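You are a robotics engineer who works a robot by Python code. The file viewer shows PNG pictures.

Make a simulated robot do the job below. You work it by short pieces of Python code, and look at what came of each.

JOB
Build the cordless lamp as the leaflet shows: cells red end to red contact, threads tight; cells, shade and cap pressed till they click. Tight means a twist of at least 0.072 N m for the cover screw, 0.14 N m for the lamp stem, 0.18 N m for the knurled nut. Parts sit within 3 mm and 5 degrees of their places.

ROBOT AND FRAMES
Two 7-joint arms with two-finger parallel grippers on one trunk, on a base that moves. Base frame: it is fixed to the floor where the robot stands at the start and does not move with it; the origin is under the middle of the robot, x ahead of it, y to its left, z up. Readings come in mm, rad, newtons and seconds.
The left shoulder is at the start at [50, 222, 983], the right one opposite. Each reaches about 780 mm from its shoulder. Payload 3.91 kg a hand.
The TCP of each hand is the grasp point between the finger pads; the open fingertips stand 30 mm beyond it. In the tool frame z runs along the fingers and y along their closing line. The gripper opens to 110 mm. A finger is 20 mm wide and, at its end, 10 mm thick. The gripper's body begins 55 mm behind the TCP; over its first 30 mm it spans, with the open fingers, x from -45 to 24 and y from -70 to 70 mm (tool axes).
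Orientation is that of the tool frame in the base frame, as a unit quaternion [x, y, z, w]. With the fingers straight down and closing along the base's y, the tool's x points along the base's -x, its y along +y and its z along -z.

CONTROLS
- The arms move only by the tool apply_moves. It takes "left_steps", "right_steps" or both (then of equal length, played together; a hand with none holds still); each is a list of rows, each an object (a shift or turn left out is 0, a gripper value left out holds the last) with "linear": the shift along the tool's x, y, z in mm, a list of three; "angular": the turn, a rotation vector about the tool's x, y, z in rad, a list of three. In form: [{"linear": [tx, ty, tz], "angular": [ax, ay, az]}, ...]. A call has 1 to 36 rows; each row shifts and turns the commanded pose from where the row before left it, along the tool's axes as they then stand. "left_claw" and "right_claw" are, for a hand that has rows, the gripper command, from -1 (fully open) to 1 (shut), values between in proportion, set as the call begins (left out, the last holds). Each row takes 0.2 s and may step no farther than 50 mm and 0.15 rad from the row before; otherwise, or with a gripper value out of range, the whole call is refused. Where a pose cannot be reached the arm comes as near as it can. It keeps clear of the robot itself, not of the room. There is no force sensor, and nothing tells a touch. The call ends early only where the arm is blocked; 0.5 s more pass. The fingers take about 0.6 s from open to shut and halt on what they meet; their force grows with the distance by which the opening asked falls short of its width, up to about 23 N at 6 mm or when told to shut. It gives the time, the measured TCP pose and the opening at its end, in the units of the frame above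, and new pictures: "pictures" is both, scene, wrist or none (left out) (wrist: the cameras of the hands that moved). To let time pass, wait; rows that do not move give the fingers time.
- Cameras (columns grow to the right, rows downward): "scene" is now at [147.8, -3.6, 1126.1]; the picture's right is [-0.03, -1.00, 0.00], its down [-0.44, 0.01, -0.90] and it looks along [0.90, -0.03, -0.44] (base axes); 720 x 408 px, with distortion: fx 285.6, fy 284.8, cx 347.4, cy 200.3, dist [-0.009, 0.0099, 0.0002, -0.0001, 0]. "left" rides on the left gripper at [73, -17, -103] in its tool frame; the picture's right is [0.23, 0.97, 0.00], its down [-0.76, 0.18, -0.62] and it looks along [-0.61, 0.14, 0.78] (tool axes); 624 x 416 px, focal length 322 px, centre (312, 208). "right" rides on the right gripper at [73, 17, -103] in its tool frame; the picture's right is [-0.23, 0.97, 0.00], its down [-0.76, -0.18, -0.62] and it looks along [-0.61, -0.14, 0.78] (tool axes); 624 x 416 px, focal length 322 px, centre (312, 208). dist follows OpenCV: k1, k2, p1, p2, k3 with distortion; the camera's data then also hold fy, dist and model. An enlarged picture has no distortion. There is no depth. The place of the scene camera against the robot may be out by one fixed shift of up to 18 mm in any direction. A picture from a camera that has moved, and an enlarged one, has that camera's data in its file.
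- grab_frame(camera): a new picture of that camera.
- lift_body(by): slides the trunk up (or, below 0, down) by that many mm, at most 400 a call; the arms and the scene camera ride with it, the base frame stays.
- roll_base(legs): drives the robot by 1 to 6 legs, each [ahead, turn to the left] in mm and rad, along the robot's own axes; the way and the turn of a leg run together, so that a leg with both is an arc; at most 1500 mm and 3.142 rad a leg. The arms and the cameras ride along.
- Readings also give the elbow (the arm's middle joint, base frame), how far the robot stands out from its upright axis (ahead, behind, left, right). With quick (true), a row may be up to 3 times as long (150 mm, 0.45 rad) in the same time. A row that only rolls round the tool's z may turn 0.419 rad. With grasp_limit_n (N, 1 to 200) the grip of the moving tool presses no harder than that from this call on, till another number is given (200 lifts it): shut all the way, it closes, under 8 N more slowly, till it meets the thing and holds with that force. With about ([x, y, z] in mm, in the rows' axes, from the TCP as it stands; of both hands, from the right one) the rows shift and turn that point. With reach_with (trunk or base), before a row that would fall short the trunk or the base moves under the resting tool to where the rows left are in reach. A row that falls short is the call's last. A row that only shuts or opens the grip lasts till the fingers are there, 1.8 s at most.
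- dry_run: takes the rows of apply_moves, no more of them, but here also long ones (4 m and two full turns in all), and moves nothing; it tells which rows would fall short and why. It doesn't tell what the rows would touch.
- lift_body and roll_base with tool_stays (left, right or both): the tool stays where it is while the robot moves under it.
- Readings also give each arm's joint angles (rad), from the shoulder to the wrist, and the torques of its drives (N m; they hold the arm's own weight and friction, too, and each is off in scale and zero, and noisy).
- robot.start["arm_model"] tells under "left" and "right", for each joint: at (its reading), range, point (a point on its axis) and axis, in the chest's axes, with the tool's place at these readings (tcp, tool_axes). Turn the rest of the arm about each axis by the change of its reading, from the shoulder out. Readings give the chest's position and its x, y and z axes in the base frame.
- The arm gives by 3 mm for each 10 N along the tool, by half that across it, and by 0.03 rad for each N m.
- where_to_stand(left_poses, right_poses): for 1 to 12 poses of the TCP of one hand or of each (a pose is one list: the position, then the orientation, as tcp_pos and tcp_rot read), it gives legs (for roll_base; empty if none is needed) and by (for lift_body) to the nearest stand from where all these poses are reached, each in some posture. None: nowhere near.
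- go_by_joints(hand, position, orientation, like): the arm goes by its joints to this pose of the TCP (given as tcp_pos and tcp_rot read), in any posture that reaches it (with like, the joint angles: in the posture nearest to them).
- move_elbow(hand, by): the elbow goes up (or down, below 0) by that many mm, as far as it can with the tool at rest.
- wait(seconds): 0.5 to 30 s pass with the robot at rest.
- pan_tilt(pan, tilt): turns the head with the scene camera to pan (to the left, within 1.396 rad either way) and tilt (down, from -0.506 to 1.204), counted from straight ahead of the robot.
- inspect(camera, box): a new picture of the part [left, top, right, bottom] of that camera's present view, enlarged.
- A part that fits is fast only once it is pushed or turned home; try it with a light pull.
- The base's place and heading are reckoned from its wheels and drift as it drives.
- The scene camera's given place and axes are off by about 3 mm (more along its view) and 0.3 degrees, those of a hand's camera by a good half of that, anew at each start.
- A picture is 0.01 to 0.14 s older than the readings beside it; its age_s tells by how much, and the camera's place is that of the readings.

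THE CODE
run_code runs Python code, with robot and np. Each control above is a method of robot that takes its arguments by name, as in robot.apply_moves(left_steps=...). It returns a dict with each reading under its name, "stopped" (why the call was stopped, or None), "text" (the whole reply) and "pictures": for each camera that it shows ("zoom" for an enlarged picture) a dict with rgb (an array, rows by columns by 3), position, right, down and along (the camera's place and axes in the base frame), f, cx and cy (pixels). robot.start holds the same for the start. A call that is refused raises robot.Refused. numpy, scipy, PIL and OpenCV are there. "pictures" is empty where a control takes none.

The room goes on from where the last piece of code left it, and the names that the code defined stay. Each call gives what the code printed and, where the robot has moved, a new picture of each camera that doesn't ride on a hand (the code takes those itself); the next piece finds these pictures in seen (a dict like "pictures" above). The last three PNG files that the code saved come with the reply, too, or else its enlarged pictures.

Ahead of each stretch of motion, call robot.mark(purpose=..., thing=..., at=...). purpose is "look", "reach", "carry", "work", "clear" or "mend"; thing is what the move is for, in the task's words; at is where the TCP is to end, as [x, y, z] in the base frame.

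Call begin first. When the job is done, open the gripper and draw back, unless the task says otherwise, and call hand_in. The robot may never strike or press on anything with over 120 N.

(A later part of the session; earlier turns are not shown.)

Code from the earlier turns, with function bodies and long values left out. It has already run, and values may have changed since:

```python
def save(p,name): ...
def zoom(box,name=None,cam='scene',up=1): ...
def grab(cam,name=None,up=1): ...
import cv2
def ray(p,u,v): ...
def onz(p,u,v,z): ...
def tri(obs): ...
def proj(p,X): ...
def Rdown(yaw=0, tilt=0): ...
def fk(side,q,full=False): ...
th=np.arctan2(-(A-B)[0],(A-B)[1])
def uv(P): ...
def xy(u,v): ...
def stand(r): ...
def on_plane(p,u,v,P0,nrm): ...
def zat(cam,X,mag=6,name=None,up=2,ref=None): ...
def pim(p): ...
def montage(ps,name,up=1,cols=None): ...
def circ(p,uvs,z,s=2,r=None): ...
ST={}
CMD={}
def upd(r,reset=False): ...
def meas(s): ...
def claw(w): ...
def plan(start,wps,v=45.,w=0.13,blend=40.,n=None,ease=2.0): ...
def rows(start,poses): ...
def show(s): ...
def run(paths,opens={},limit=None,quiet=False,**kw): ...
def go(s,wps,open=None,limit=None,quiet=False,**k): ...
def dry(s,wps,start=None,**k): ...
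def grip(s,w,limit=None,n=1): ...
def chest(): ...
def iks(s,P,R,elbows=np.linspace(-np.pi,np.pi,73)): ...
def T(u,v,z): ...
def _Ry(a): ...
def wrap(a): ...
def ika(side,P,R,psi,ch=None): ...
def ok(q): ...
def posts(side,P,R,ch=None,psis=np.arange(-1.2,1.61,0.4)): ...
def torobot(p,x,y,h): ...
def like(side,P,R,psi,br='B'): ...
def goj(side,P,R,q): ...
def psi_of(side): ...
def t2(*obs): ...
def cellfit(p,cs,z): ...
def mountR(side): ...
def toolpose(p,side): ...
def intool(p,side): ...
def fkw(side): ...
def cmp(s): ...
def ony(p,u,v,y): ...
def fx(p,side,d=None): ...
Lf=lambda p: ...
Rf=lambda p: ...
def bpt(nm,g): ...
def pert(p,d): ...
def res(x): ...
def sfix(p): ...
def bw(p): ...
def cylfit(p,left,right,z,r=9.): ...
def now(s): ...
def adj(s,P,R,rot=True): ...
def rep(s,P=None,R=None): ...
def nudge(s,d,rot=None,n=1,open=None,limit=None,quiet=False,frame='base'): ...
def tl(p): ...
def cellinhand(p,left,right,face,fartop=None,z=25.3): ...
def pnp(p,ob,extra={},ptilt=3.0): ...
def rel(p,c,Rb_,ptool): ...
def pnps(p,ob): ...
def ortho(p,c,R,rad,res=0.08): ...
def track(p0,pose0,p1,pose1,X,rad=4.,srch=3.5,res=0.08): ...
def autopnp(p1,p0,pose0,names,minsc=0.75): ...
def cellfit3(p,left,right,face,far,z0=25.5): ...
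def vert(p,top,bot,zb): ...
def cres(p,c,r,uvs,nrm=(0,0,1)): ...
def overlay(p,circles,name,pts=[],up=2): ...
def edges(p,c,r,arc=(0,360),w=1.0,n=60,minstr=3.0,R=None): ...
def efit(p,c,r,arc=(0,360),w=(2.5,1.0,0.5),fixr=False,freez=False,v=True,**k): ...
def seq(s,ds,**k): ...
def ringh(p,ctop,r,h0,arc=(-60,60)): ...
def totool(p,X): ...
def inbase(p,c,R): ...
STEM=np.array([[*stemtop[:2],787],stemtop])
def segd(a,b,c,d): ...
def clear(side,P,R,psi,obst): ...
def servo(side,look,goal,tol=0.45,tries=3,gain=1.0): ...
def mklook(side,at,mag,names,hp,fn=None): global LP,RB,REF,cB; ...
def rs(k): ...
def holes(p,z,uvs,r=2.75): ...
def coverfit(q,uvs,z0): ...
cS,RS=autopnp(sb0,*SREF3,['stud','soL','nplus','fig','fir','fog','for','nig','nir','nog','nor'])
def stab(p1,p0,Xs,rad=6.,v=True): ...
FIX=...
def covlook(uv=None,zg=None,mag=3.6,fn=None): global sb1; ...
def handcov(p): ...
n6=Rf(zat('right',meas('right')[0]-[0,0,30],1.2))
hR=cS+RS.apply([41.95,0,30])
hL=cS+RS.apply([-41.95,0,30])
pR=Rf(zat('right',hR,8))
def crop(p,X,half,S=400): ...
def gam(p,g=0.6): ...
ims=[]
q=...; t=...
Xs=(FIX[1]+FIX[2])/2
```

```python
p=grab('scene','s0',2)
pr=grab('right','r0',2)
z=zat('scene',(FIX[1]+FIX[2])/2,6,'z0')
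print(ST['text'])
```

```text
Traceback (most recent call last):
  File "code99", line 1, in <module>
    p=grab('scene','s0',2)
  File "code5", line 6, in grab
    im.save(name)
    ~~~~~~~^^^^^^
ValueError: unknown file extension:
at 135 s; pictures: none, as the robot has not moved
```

```python
p=grab('scene','s0.png',2)
pr=grab('right','r0.png',2)
z=zat('scene',(FIX[1]+FIX[2])/2,6,'z0.png')
print(ST['text'])
```

```text
clock: 135.1
left_tcp_pos: [704.3, 239.2, 957.8]
left_tcp_rot: [-0.602, 0.799, -0.001, -0.002]
left_opening: 37.9
left_joint angles: [1.906, 0.885, -1.827, 2.103, -1.384, 1.468, -0.691]
left_joint torques: [9.0, -0.58, 4.65, -0.13, -0.08, -0.1, 0.07]
left_elbow: [570.6, 494.4, 1174.2]
right_tcp_pos: [680.8, -14.6, 842.3]
right_tcp_rot: [-0.602, 0.798, 0.001, 0.0]
right_opening: 36.3
right_joint angles: [1.857, 0.386, -2.157, 2.053, 1.6, -1.031, 0.312]
right_joint torques: [10.51, 0.69, 5.46, -0.61, -0.13, 0.01, -0.08]
right_elbow: [672.3, -262.3, 1178.3]
right joints allow a turn about the tool's z of: [2.793, -3.316]
trunk travel left (down, up): [-353.0, 130.0]
robot x, y, heading: [335.6, 48.7, 0.021]
stands out: [431.0, 293.0, 505.0, 386.0]
chest position: [337.9, 48.6, 1110.5]
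chest axes: [[0.9997, 0.0224, 0.0], [-0.0224, 0.9997, 0.0], [0.0, 0.0, 1.0]]
head pan, tilt: [-0.202, 0.949]
at 135 s; pictures: s0.png, r0.png, z0.png
```

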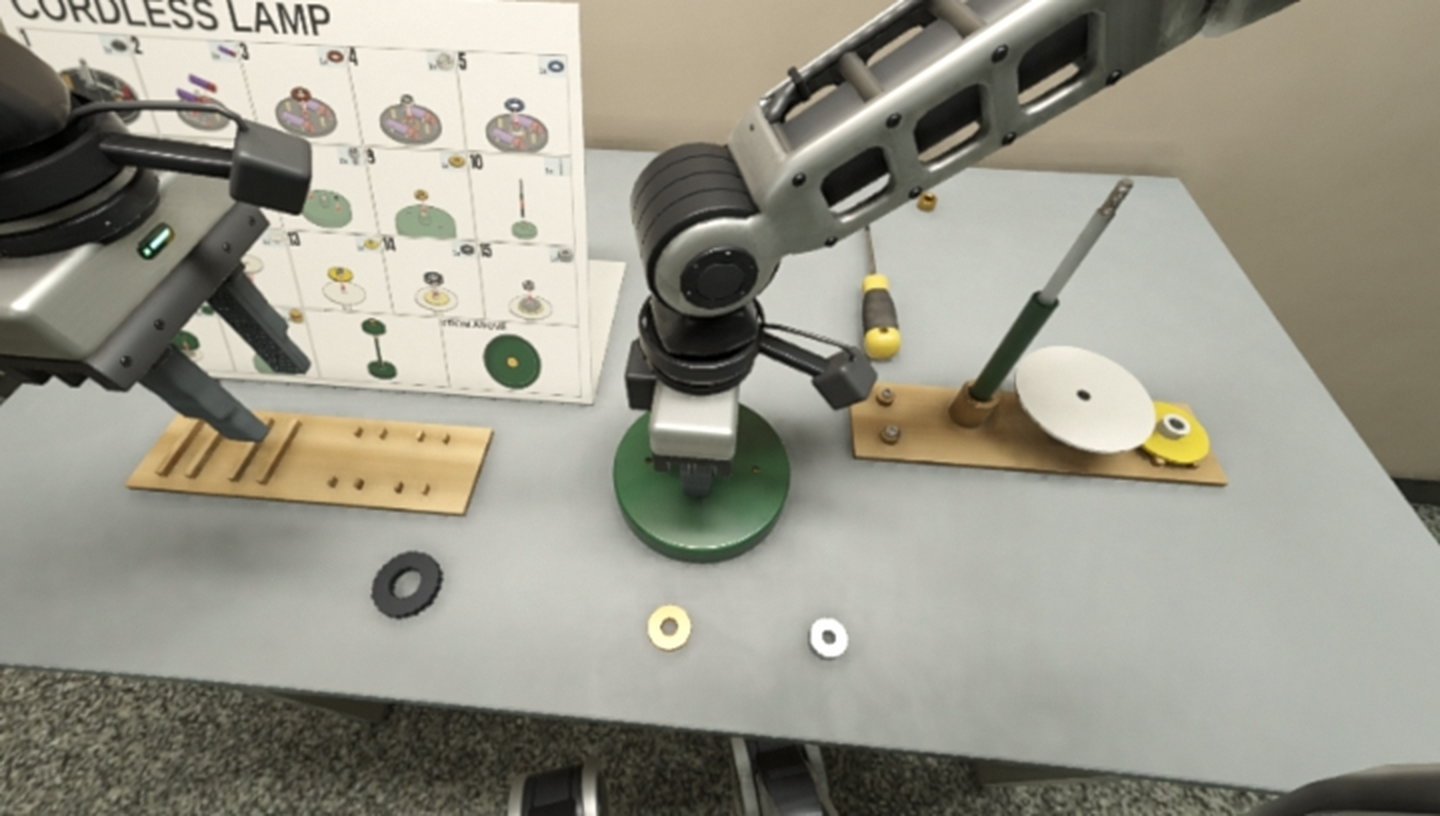

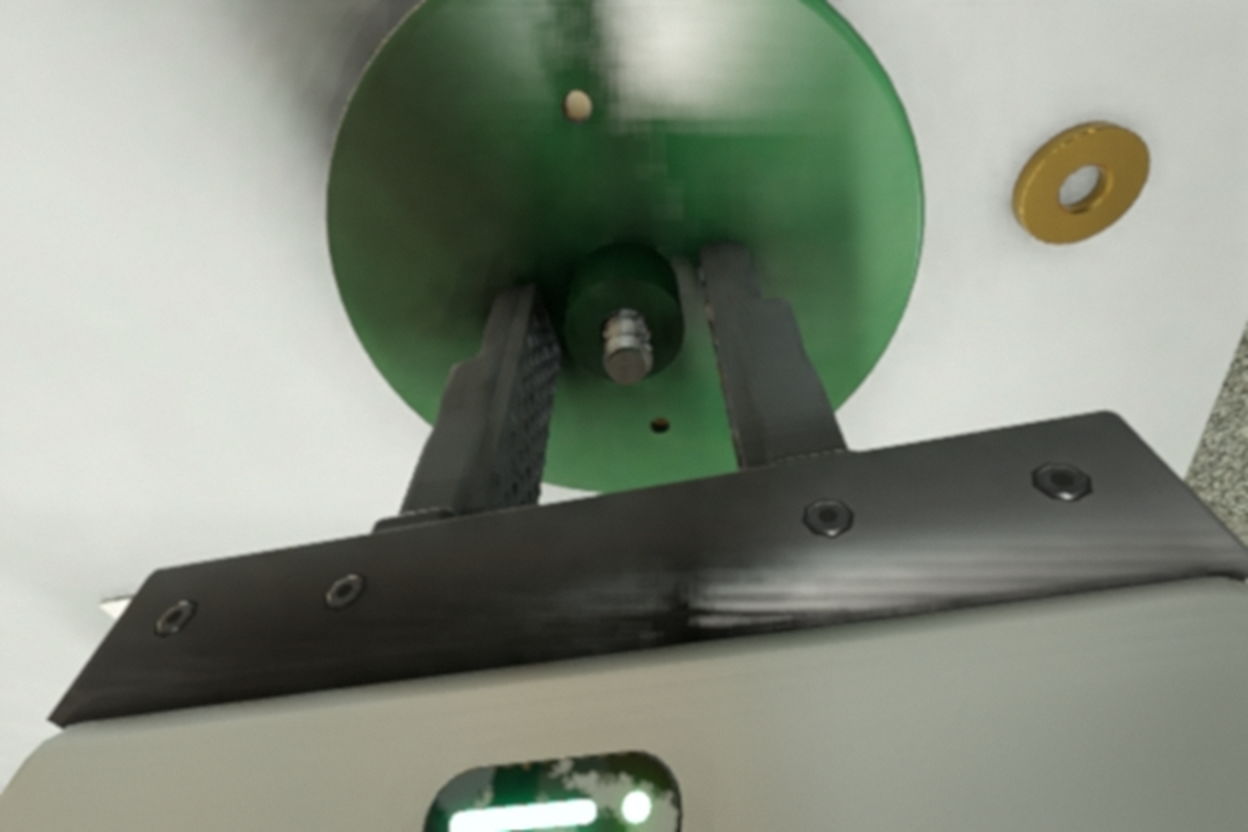

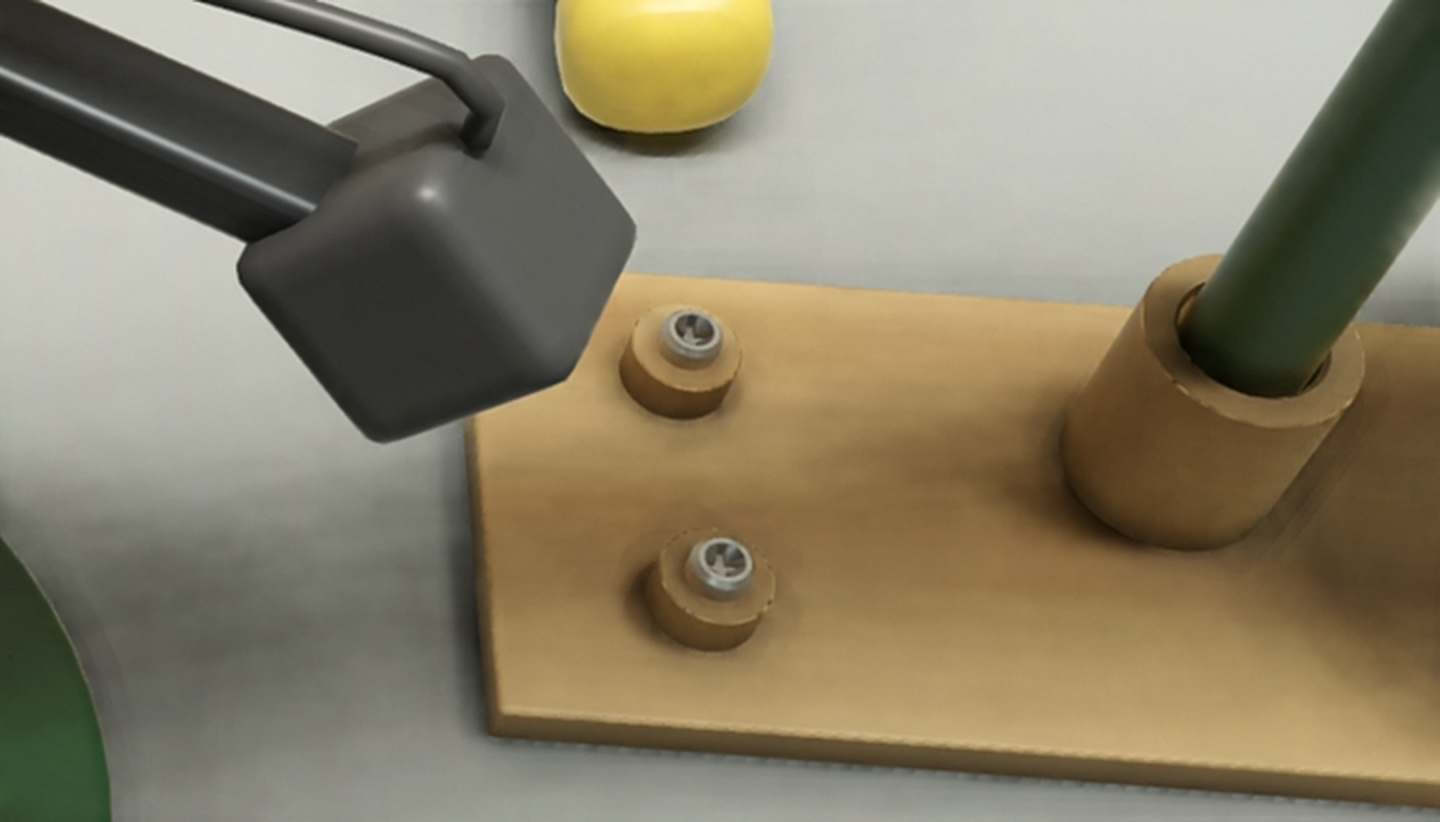

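```python
np.set_printoptions(precision=2,suppress=True,linewidth=170)
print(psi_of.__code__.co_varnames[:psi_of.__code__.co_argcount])
try: print('psi now',psi_of('right'))
except Exception as e: print(e)
for k in (2,1):
    P=np.r_[FIX[k][:2],826.]
    print('screw',k,uv(P))
    for yd in (-120,-105,-90,-75,-60,-45,-30,0,180,210):
        R=Rdown(th+np.radians(yd))
        for psi in (0.1,0.4,0.8):
            c=clear('right',P,R,psi,STEM)
            qs,e=ika('right',P,R,psi)
            q=[q for q in qs if abs(q[1])<1.57 and q[5]<0]
            print(yd,psi,c,q[0] if q else None)
```

```text
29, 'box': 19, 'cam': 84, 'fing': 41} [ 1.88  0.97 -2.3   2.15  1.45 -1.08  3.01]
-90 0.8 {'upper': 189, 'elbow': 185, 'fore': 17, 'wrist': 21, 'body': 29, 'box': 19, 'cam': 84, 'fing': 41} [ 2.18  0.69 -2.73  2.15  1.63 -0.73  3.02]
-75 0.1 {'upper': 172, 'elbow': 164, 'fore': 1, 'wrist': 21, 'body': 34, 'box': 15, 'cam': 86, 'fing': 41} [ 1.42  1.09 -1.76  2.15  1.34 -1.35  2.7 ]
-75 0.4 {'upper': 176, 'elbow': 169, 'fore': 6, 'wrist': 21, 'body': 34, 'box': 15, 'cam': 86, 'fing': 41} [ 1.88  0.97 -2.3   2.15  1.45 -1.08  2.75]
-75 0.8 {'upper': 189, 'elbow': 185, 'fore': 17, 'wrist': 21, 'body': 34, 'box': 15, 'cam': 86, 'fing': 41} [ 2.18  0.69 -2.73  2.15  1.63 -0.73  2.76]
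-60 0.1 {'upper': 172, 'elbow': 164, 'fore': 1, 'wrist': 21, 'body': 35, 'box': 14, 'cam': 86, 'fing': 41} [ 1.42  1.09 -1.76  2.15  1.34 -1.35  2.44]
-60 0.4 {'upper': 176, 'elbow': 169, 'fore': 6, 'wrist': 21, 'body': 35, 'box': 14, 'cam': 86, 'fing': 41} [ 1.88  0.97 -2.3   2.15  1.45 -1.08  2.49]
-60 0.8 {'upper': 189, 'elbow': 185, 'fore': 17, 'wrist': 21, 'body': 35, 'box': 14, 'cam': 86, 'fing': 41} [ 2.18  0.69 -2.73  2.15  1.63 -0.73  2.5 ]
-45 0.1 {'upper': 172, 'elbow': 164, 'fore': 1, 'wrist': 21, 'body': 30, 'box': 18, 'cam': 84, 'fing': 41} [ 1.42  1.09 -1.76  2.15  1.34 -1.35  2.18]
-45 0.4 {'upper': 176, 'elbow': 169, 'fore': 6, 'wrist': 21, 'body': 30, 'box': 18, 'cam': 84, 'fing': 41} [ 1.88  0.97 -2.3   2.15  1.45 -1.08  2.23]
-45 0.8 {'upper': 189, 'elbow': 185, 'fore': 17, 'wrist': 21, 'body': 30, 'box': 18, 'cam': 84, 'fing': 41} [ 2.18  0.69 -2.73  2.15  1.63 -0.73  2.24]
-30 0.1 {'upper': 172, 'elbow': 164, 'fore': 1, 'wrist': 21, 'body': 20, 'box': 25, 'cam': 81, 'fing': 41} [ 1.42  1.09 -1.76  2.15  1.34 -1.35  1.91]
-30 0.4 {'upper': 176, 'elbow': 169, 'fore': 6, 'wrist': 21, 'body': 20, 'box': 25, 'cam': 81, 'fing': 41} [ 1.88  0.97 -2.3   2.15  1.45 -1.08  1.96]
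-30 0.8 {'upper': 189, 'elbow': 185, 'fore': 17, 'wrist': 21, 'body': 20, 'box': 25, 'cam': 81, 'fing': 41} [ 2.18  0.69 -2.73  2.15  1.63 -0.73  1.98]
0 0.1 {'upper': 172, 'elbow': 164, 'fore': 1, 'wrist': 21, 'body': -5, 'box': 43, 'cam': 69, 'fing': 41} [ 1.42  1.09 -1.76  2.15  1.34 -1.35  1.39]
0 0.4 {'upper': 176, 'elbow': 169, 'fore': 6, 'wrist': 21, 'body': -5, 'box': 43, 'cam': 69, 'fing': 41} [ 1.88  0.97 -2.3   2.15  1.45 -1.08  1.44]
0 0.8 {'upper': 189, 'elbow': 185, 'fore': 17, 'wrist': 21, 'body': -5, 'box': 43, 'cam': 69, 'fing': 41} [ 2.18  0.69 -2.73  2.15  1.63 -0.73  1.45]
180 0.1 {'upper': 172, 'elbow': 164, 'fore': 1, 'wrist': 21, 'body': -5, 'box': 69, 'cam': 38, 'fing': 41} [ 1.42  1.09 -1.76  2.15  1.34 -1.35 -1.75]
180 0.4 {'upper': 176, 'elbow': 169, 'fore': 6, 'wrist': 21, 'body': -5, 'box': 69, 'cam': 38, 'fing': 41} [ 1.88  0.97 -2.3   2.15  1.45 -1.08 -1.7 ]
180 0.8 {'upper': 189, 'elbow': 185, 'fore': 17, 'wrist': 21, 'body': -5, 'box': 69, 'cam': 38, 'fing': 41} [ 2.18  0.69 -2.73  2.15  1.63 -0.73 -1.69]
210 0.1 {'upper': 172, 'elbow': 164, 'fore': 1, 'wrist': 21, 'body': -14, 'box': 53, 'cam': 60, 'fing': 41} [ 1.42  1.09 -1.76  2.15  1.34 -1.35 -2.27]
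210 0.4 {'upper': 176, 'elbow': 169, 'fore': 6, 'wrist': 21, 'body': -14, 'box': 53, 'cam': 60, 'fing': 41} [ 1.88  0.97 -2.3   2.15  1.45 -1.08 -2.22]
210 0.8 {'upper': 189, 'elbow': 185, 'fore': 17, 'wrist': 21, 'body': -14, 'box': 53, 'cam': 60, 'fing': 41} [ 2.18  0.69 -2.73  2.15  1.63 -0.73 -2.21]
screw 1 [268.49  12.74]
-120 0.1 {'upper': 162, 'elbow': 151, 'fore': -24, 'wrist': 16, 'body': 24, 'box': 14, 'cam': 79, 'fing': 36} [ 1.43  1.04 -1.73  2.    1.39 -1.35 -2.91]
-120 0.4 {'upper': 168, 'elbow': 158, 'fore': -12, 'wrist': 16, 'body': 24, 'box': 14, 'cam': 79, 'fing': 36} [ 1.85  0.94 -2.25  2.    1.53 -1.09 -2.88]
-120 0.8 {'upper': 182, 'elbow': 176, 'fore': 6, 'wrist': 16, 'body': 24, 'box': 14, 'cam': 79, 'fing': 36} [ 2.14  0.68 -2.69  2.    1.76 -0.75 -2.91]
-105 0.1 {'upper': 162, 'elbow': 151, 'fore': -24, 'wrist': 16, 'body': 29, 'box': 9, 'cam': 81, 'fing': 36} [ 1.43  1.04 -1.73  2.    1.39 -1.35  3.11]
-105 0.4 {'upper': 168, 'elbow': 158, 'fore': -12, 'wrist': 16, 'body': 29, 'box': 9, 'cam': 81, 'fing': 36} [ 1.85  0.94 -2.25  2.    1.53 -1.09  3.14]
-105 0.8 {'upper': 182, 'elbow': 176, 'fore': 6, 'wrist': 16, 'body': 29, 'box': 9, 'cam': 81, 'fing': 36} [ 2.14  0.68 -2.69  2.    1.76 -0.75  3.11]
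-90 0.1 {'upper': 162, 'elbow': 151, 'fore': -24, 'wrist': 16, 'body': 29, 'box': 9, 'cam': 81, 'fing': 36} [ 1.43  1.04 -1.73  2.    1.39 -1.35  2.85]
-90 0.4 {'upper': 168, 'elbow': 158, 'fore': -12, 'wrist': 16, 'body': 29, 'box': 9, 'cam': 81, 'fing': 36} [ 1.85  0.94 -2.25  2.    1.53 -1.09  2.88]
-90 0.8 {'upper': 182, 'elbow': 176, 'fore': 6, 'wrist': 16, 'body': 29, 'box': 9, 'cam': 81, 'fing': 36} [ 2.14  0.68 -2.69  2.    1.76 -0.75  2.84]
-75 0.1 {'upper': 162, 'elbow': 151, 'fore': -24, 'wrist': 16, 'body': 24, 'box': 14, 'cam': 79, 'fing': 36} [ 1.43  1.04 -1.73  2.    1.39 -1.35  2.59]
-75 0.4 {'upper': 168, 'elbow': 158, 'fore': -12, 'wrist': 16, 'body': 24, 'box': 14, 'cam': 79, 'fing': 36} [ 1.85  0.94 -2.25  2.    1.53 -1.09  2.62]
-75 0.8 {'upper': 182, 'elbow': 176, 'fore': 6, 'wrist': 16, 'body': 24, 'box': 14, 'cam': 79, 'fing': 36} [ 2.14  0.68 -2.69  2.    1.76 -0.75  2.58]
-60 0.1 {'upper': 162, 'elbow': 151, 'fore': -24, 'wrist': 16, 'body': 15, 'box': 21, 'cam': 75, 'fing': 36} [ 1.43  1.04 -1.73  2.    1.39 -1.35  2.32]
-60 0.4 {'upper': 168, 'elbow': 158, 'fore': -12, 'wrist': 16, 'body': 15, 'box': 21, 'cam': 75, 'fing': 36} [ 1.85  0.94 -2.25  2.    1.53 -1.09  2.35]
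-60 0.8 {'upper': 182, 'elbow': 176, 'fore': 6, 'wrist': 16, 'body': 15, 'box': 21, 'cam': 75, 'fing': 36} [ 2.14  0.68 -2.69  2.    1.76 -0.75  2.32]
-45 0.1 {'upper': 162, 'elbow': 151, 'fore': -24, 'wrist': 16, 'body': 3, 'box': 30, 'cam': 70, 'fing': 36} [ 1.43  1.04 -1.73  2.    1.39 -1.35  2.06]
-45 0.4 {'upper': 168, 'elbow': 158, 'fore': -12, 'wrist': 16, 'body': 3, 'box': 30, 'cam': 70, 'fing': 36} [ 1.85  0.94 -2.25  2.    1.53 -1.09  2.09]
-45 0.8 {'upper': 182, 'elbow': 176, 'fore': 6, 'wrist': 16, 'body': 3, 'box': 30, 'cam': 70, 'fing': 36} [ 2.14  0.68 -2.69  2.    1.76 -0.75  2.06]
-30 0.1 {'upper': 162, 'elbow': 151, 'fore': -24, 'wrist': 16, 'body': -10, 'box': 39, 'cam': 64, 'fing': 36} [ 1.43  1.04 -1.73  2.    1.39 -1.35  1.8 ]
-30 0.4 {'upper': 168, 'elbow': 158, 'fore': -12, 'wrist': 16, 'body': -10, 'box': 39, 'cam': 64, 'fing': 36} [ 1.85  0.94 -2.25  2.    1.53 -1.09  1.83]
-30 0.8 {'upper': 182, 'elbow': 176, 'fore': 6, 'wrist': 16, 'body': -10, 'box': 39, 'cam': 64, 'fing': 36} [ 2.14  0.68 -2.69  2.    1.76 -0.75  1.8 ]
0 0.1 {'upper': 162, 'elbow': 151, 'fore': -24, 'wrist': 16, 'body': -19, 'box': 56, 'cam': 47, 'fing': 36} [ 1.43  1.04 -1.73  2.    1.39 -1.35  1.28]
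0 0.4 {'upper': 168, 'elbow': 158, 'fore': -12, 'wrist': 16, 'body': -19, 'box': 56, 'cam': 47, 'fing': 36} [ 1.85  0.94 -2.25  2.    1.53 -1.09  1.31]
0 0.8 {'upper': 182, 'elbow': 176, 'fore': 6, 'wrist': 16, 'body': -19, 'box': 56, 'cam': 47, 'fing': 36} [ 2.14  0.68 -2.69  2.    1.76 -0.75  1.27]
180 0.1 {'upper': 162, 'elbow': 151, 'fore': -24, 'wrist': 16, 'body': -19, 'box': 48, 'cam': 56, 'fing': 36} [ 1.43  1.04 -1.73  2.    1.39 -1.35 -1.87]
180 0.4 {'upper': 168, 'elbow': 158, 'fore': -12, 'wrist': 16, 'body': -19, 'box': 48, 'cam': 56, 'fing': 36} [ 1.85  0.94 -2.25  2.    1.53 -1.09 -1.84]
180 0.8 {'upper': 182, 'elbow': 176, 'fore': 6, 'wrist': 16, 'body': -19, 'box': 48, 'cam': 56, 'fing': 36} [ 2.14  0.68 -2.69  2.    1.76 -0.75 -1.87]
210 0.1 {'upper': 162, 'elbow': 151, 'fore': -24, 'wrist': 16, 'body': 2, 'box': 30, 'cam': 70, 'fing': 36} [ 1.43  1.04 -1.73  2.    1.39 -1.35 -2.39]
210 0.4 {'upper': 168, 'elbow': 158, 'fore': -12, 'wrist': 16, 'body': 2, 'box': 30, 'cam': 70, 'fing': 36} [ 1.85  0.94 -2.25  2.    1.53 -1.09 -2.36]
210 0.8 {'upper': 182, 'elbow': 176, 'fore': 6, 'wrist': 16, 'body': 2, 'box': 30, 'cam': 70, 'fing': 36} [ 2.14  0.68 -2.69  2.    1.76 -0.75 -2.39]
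at 135 s; pictures: none, as the robot has not moved
```

```python
print([ (j['range']) for j in robot.start['arm_model']['right']['joints']] if 'joints' in robot.start['arm_model']['right'] else robot.start['arm_model']['right'])
sv=list(ST['chest position'])
ST['chest position']=[sv[0],sv[1],sv[2]+125]
for k in (2,1):
    P=np.r_[FIX[k][:2],826.]
    for yd in (-90,):
        R=Rdown(th+np.radians(yd))
        for psi in (0.1,0.4,0.8,1.1):
            c=clear('right',P,R,psi,STEM)
            qs,e=ika('right',P,R,psi)
            q=[q for q in qs if abs(q[1])<1.57 and q[5]<0]
            print(k,yd,psi,c,q[0] if q else None,e)
ST['chest position']=sv
```

```text
{'at': [-0.30386, 2.48989, 0.76114, 1.63328, -0.68295, 1.70588, -2.50996], 'range': [[-1.15192, 2.96706], [-0.40143, 2.56563], [-2.56563, 2.56563], [0.03491, 2.51327], [-2.86234, 2.86234], [-2.00713, 2.00713], [-3.00197, 3.00197]], 'point': [[50.0, -157.8, 0.0], [50.0, -222.2, 0.0], [71.2, -276.4, 67.7], [137.1, -391.8, 229.4], [216.6, -349.3, 257.2], [373.2, -234.7, 283.6], [373.2, -234.7, 228.6]], 'axis': [[0.0, -1.0, 0.0], [-0.9542, 0.0, 0.2993], [0.2379, -0.6066, 0.7586], [-0.5267, 0.5756, 0.6255], [0.7996, 0.5852, 0.1348], [-0.5906, 0.807, 0.0003], [-0.0001, 0.0002, -1.0]], 'slides': [False, False, False, False, False, False, False], 'tcp': [373.2, -234.6, 93.6], 'tool_axes': [[-1.0, -0.0001, 0.0001], [-0.0001, 1.0, 0.0002], [-0.0001, 0.0002, -1.0]]}
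2 -90 0.1 {'upper': 185, 'elbow': 170, 'fore': 7, 'wrist': 21, 'body': 29, 'box': 19, 'cam': 84, 'fing': 41} [ 1.04  0.97 -1.7   1.91  1.06 -1.16  2.93] [ 555.62 -403.27 1139.56]
2 -90 0.4 {'upper': 189, 'elbow': 174, 'fore': 10, 'wrist': 21, 'body': 29, 'box': 19, 'cam': 84, 'fing': 41} [ 1.41  0.88 -2.18  1.91  1.17 -0.94  3.06] [ 595.09 -387.49 1192.66]
2 -90 0.8 {'upper': 202, 'elbow': 187, 'fore': 18, 'wrist': 21, 'body': 29, 'box': 19, 'cam': 84, 'fing': 41} [ 1.71  0.64 -2.63  1.91  1.28 -0.63 -3.06] [ 640.64 -337.62 1252.8 ]
2 -90 1.1 {'upper': 216, 'elbow': 202, 'fore': 25, 'wrist': 21, 'body': 29, 'box': 19, 'cam': 84, 'fing': 41} [ 1.82  0.42 -2.86  1.91  1.33 -0.39 -2.93] [ 665.54 -282.94 1284.67]
1 -90 0.1 {'upper': 173, 'elbow': 158, 'fore': -12, 'wrist': 16, 'body': 29, 'box': 9, 'cam': 81, 'fing': 36} [ 1.07  0.93 -1.67  1.77  1.15 -1.16  2.81] [ 567.39 -394.61 1139.82]
1 -90 0.4 {'upper': 181, 'elbow': 166, 'fore': -3, 'wrist': 16, 'body': 29, 'box': 9, 'cam': 81, 'fing': 36} [ 1.41  0.85 -2.13  1.77  1.29 -0.93  2.91] [ 601.92 -380.64 1191.67]
1 -90 0.8 {'upper': 198, 'elbow': 183, 'fore': 11, 'wrist': 16, 'body': 29, 'box': 9, 'cam': 81, 'fing': 36} [ 1.7   0.63 -2.59  1.77  1.48 -0.63  2.99] [ 642.63 -334.84 1250.39]
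1 -90 1.1 {'upper': 213, 'elbow': 199, 'fore': 18, 'wrist': 16, 'body': 29, 'box': 9, 'cam': 81, 'fing': 36} [ 1.81  0.43 -2.84  1.77  1.66 -0.39  2.99] [ 665.63 -284.07 1281.51]
at 135 s; pictures: none, as the robot has not moved
```

```python
ps=sfix(p)
P,R=meas('right');W=P+R.apply([0,0,-190]);E=np.array(ST['right_elbow'])
a=(E-W)/np.linalg.norm(E-W);n=np.cross(a,[0,0,1]);n/=np.linalg.norm(n);b=np.cross(n,a)
print(a,n,b,ps['position'])
o,d=ray(ps,720/2,278/2)
A=np.c_[d,-n];t=np.linalg.lstsq(A,W-o,rcond=None);print(t[0],t[1])
w=t[0][1]
for u,v in [(720,340),(780,262),(830,247),(915,200),(1010,145),(1115,85),(1200,38),(790,150),(890,92),(1000,30),(665,285)]:
    o,d=ray(ps,u/2,v/2);s=((W+n*w-o)@n)/(d@n);X=o+s*d-W;print(u,v,round(X@a),round(X@b))
z=zoom([290,0,640,200],'z0.png','scene',2)
```

```text
[-0.03 -0.86  0.51] [-1.    0.04  0.  ] [0.02 0.51 0.86] [ 467.07   26.09 1200.94]
[250.2   33.46] [8.67]
720 340 -16 -36
780 262 28 -9
830 247 48 -15
915 200 85 -14
1010 145 121 -11
1115 85 156 -9
1200 38 181 -9
790 150 51 36
890 92 87 35
1000 30 122 34
665 285 -18 10
at 135 s; pictures: z0.png
```

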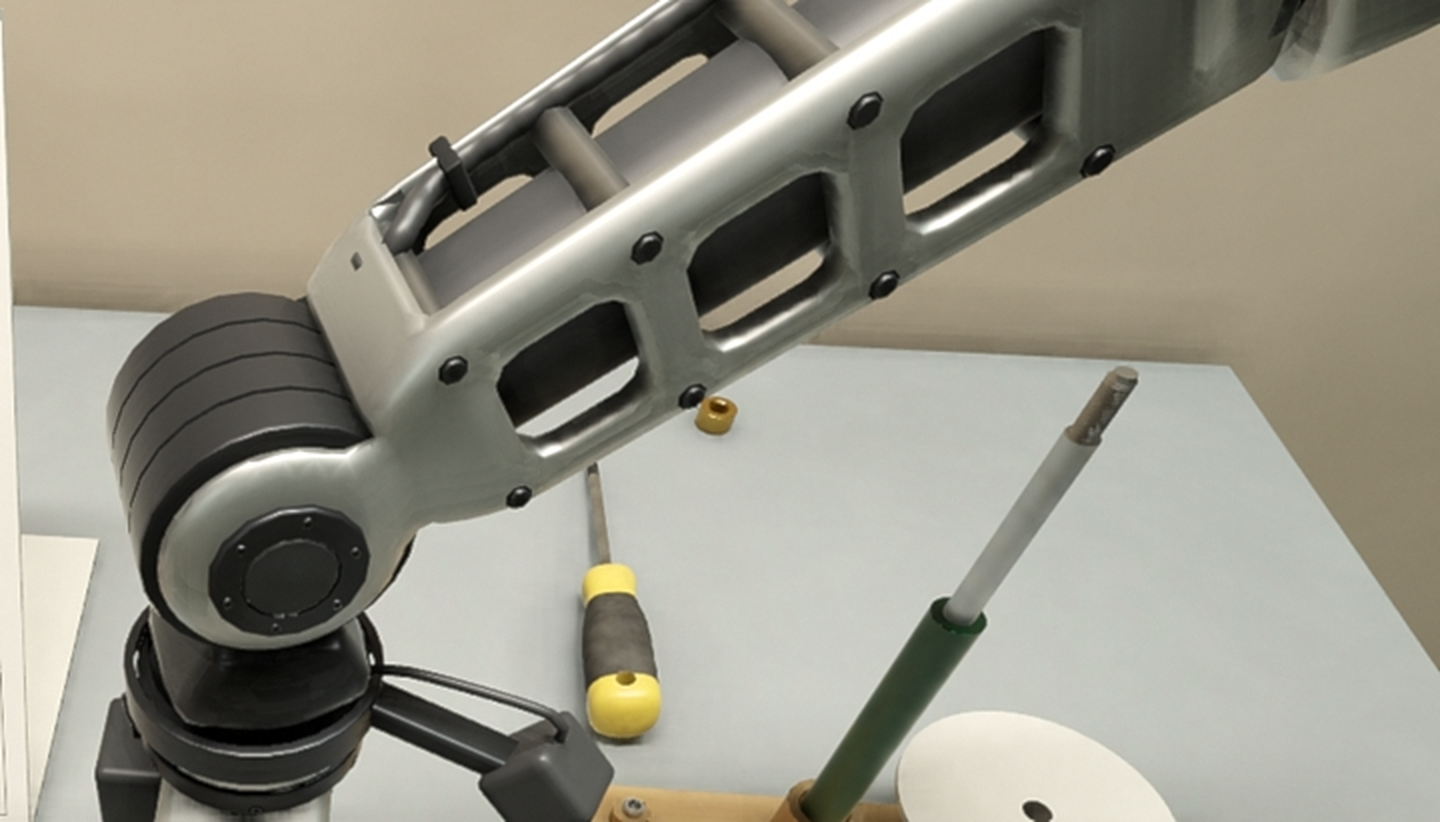

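```python
P,R=CMD['right']
robot.mark(purpose='clear',thing='cover',at=[float(P[0]),float(P[1]),float(P[2]+120)])
C0={s:CMD[s] for s in CMD};M0={s:meas(s) for s in CMD}
r=robot.lift_body(by=120);upd(r,True)
print(r['text']);print(psi_of('right'))
for s in CMD: print(s,meas(s)[0]-M0[s][0])
p=grab('scene','s0.png',2)
pr=grab('right','r0.png',2)
```

```text
clock: 138.1
left_tcp_pos: [705.1, 238.8, 1059.2]
left_tcp_rot: [-0.602, 0.799, -0.001, -0.002]
left_opening: 37.9
left_joint angles: [1.916, 0.885, -1.834, 2.103, -1.377, 1.466, -0.693]
left_joint torques: [9.06, -0.14, 4.66, -0.21, -0.04, -0.08, 0.06]
left_elbow: [572.5, 492.8, 1277.4]
right_tcp_pos: [680.7, -13.3, 945.3]
right_tcp_rot: [-0.602, 0.798, 0.001, 0.0]
right_opening: 36.3
right_joint angles: [1.869, 0.38, -2.166, 2.053, 1.613, -1.021, 0.307]
right_joint torques: [11.11, 1.26, 6.1, -0.04, 0.04, -0.08, -0.11]
right_elbow: [669.9, -263.8, 1285.2]
trunk travel left (down, up): [-455.0, 27.0]
robot x, y, heading: [335.6, 48.7, 0.021]
stands out: [431.0, 293.0, 505.0, 384.0]
chest position: [338.2, 49.3, 1211.0]
chest axes: [[0.9997, 0.0224, 0.0], [-0.0224, 0.9997, 0.0], [0.0, 0.0, 1.0]]
head pan, tilt: [-0.202, 0.949]
stopped: the arm was blocked (the scanner: something stands in the trunk's way); the commanded pose is now the measured one
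(np.float64(0.5), np.float64(3.6))
left [  0.8  -0.4 101.4]
right [ -0.1   1.3 103. ]
at 138 s; pictures: scene, s0.png, r0.png
```

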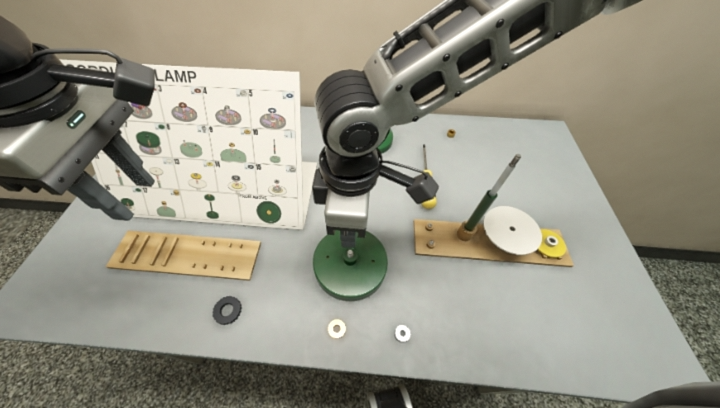

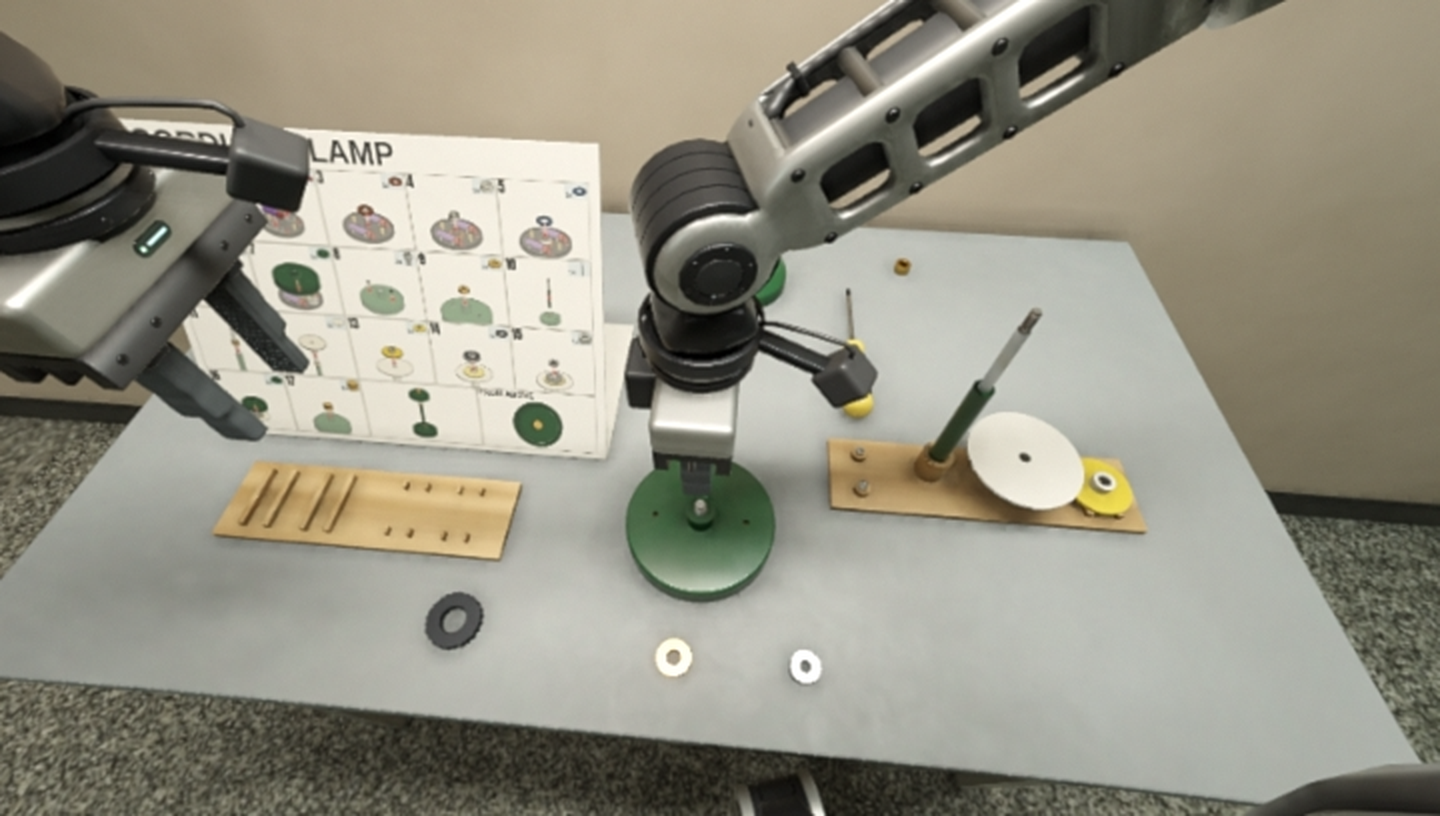

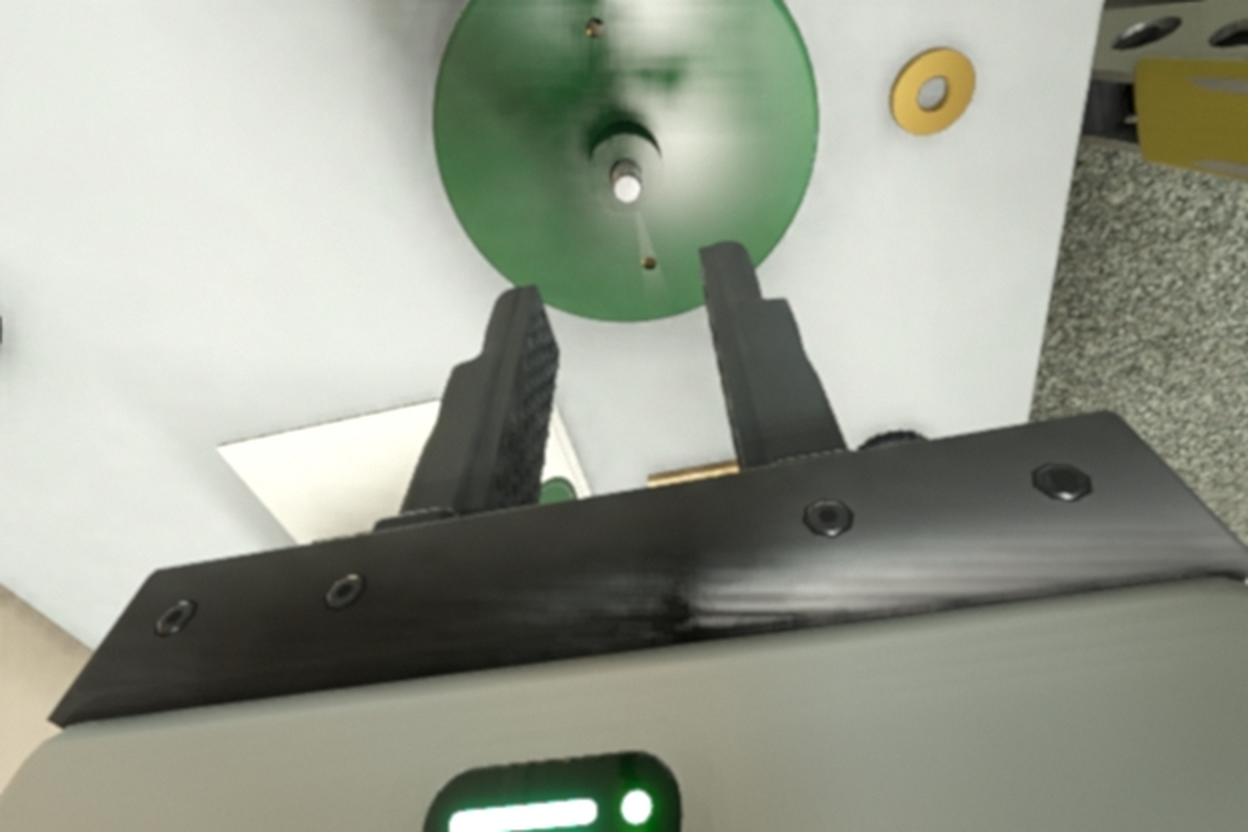

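```python
z=zoom([165,118,305,198],'z0.png','scene',2)
z=zoom([110,160,300,230],'z1.png','scene',2)
sc2=sfix(zat('scene',(FIX[1]+FIX[2])/2,6,None))
overlay(sc2,[(FIX[1],4.5),(FIX[2],4.5),(FIX[1]-[0,0,4.5],8),(FIX[2]-[0,0,4.5],8)],'z2.png')
```

```text
at 138 s; pictures: z0.png, z1.png, z2.png
```

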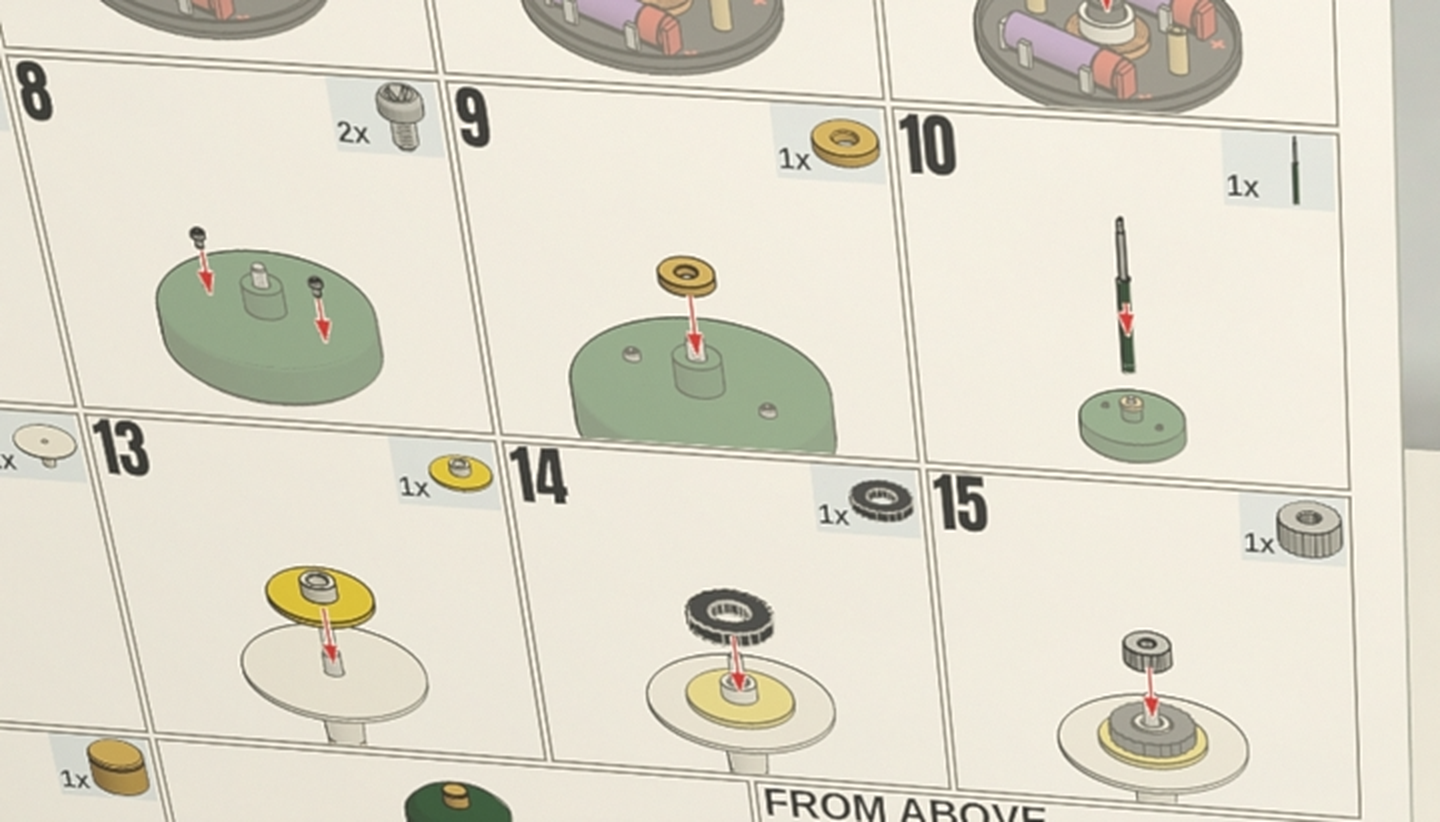

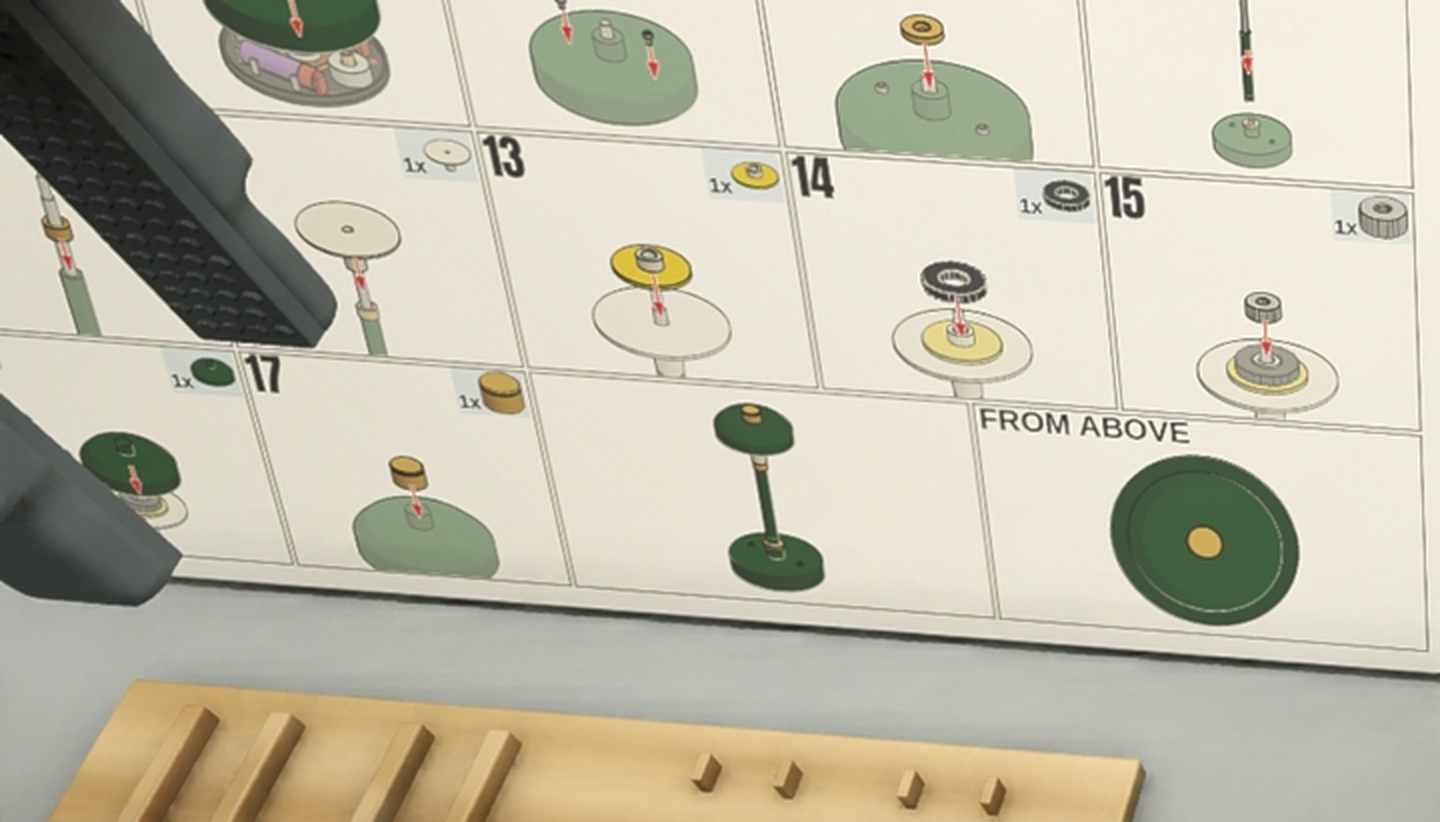

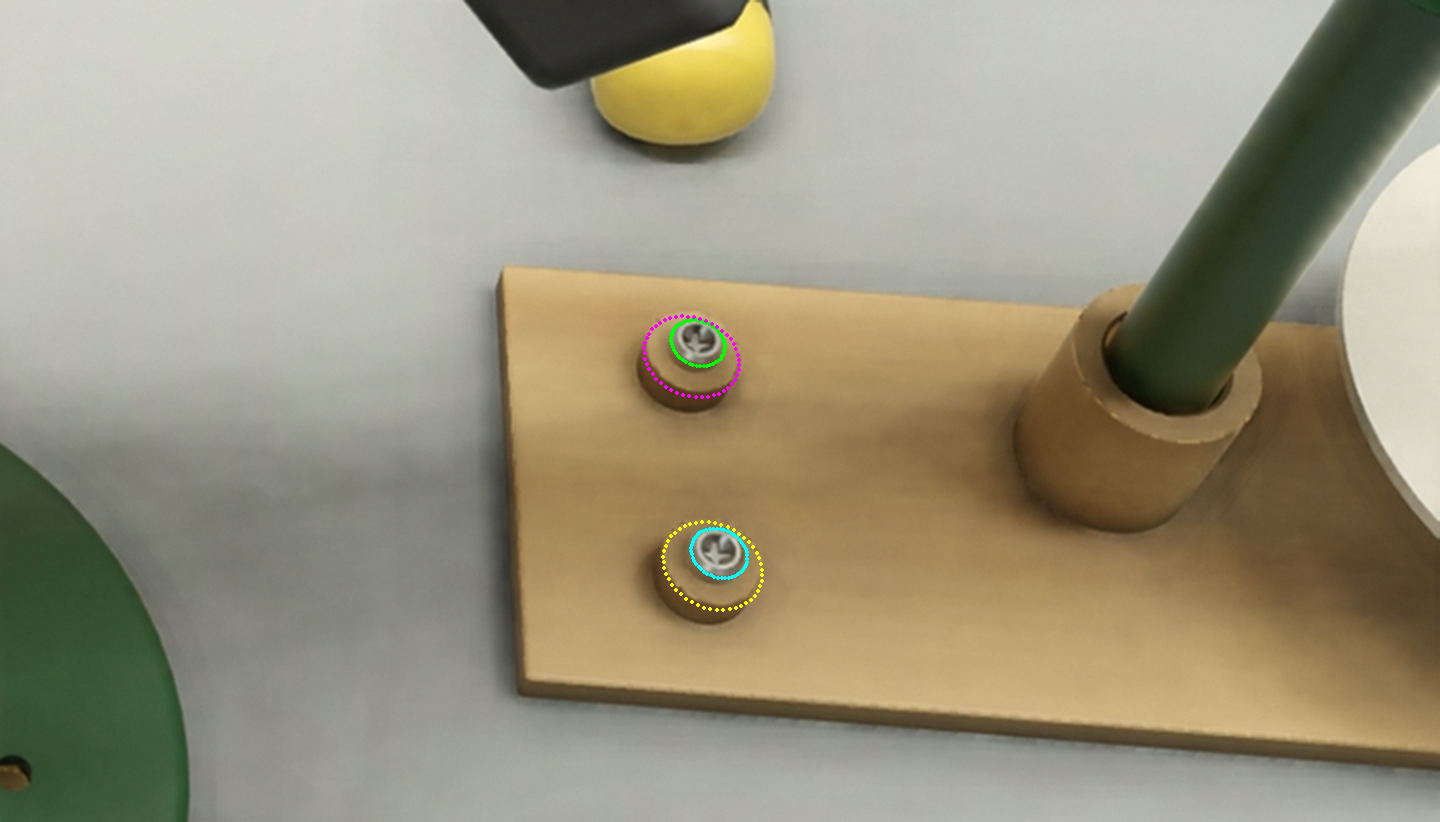

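```python
Rs2=Rdown(th+np.radians(247))
Ph=np.r_[FIX[2][:2],850.]
P0,R0=CMD['right']
wps=[(P0*0.4+Ph*0.6+[0,0,12],Rdown(th+np.radians(225))),(Ph,Rs2)]
pl=plan(CMD['right'],wps,w=0.145)
for P,R in pl[::2]+[pl[-1]]: print(np.round(P),clear('right',P,R,0.45,STEM))
print(like('right',Ph,Rs2,0.5), like('right',Ph-[0,0,25],Rs2,0.5),like('right',Ph-[0,0,25],Rs2,0.7))
dry('right',wps,w=0.145)
```

```text
[681. -15. 945.] {'upper': 202, 'elbow': 188, 'fore': 174, 'wrist': 192, 'body': 190, 'box': 248, 'cam': 149, 'fing': 207}
[681. -26. 940.] {'upper': 201, 'elbow': 187, 'fore': 166, 'wrist': 181, 'body': 189, 'box': 239, 'cam': 126, 'fing': 196}
[682. -38. 934.] {'upper': 199, 'elbow': 185, 'fore': 157, 'wrist': 168, 'body': 173, 'box': 226, 'cam': 108, 'fing': 184}
[683. -50. 929.] {'upper': 198, 'elbow': 184, 'fore': 147, 'wrist': 155, 'body': 147, 'box': 211, 'cam': 101, 'fing': 171}
[684. -62. 923.] {'upper': 198, 'elbow': 184, 'fore': 138, 'wrist': 142, 'body': 122, 'box': 193, 'cam': 104, 'fing': 159}
[685. -75. 918.] {'upper': 198, 'elbow': 184, 'fore': 128, 'wrist': 129, 'body': 99, 'box': 174, 'cam': 114, 'fing': 147}
[685. -87. 912.] {'upper': 199, 'elbow': 185, 'fore': 118, 'wrist': 116, 'body': 80, 'box': 153, 'cam': 126, 'fing': 135}
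[686. -99. 907.] {'upper': 200, 'elbow': 186, 'fore': 108, 'wrist': 103, 'body': 67, 'box': 132, 'cam': 137, 'fing': 122}
[ 687. -113.  900.] {'upper': 201, 'elbow': 187, 'fore': 96, 'wrist': 89, 'body': 57, 'box': 108, 'cam': 135, 'fing': 108}
[ 690. -155.  869.] {'upper': 201, 'elbow': 187, 'fore': 51, 'wrist': 46, 'body': 27, 'box': 58, 'cam': 99, 'fing': 66}
[ 691. -180.  850.] {'upper': 203, 'elbow': 190, 'fore': 23, 'wrist': 21, 'body': 11, 'box': 31, 'cam': 78, 'fing': 41}
[ 691. -180.  850.] {'upper': 203, 'elbow': 190, 'fore': 23, 'wrist': 21, 'body': 11, 'box': 31, 'cam': 78, 'fing': 41}
[ 1.69  0.87 -2.36  2.03  1.29 -0.91 -2.8 ] [ 1.59  0.86 -2.34  1.97  1.24 -0.89 -2.79] [ 1.74  0.73 -2.56  1.97  1.3  -0.73 -2.72]
21 every row is in reach
at 138 s; pictures: scene
```

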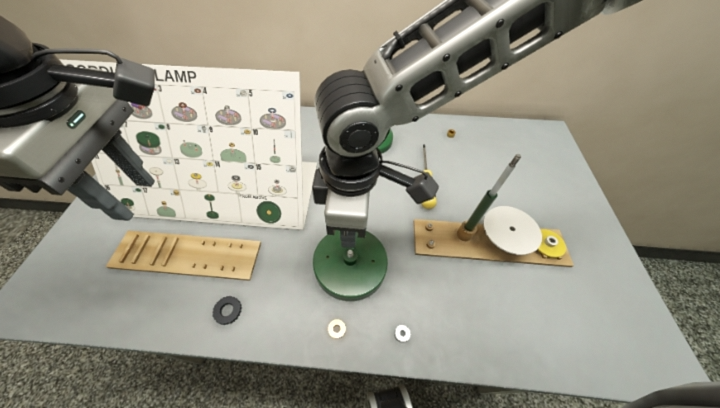

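```python
Rs2=Rdown(th+np.radians(250))
wps=[(P0*0.4+Ph*0.6+[0,0,12],Rdown(th+np.radians(228))),(Ph,Rs2)]
robot.mark(purpose='reach',thing='cover screw',at=[float(FIX[2][0]),float(FIX[2][1]),825.])
go('right',wps,open=20,w=0.145)
print(psi_of('right'),ST['chest position'])
pr=Rf(grab('right','r0.png',2))
h1=Rf(zat('right',FIX[2],4,None));overlay(h1,[(FIX[2],4.5),(FIX[2]-[0,0,4.5],8)],'r1.png')
s1=sfix(zat('scene',FIX[2]+[0,0,10],6,'s1.png'))
```

```text
right tcp [ 691.8 -180.3  850.3] err [0.48 0.08 0.3 ] rot err(mrad) [ 0.96 -6.25 -2.53] open 20.4 q [ 1.6   0.92 -2.26  2.03  1.25 -0.97 -2.87] tau [ 9.23  0.19  5.28  1.48 -0.1  -0.03 -0.01] elbow [ 594.5 -394.7 1206.4]
(np.float64(0.42), np.float64(3.4)) [338.5, 49.4, 1212.0]
at 143 s; pictures: scene, r0.png, r1.png, s1.png
```

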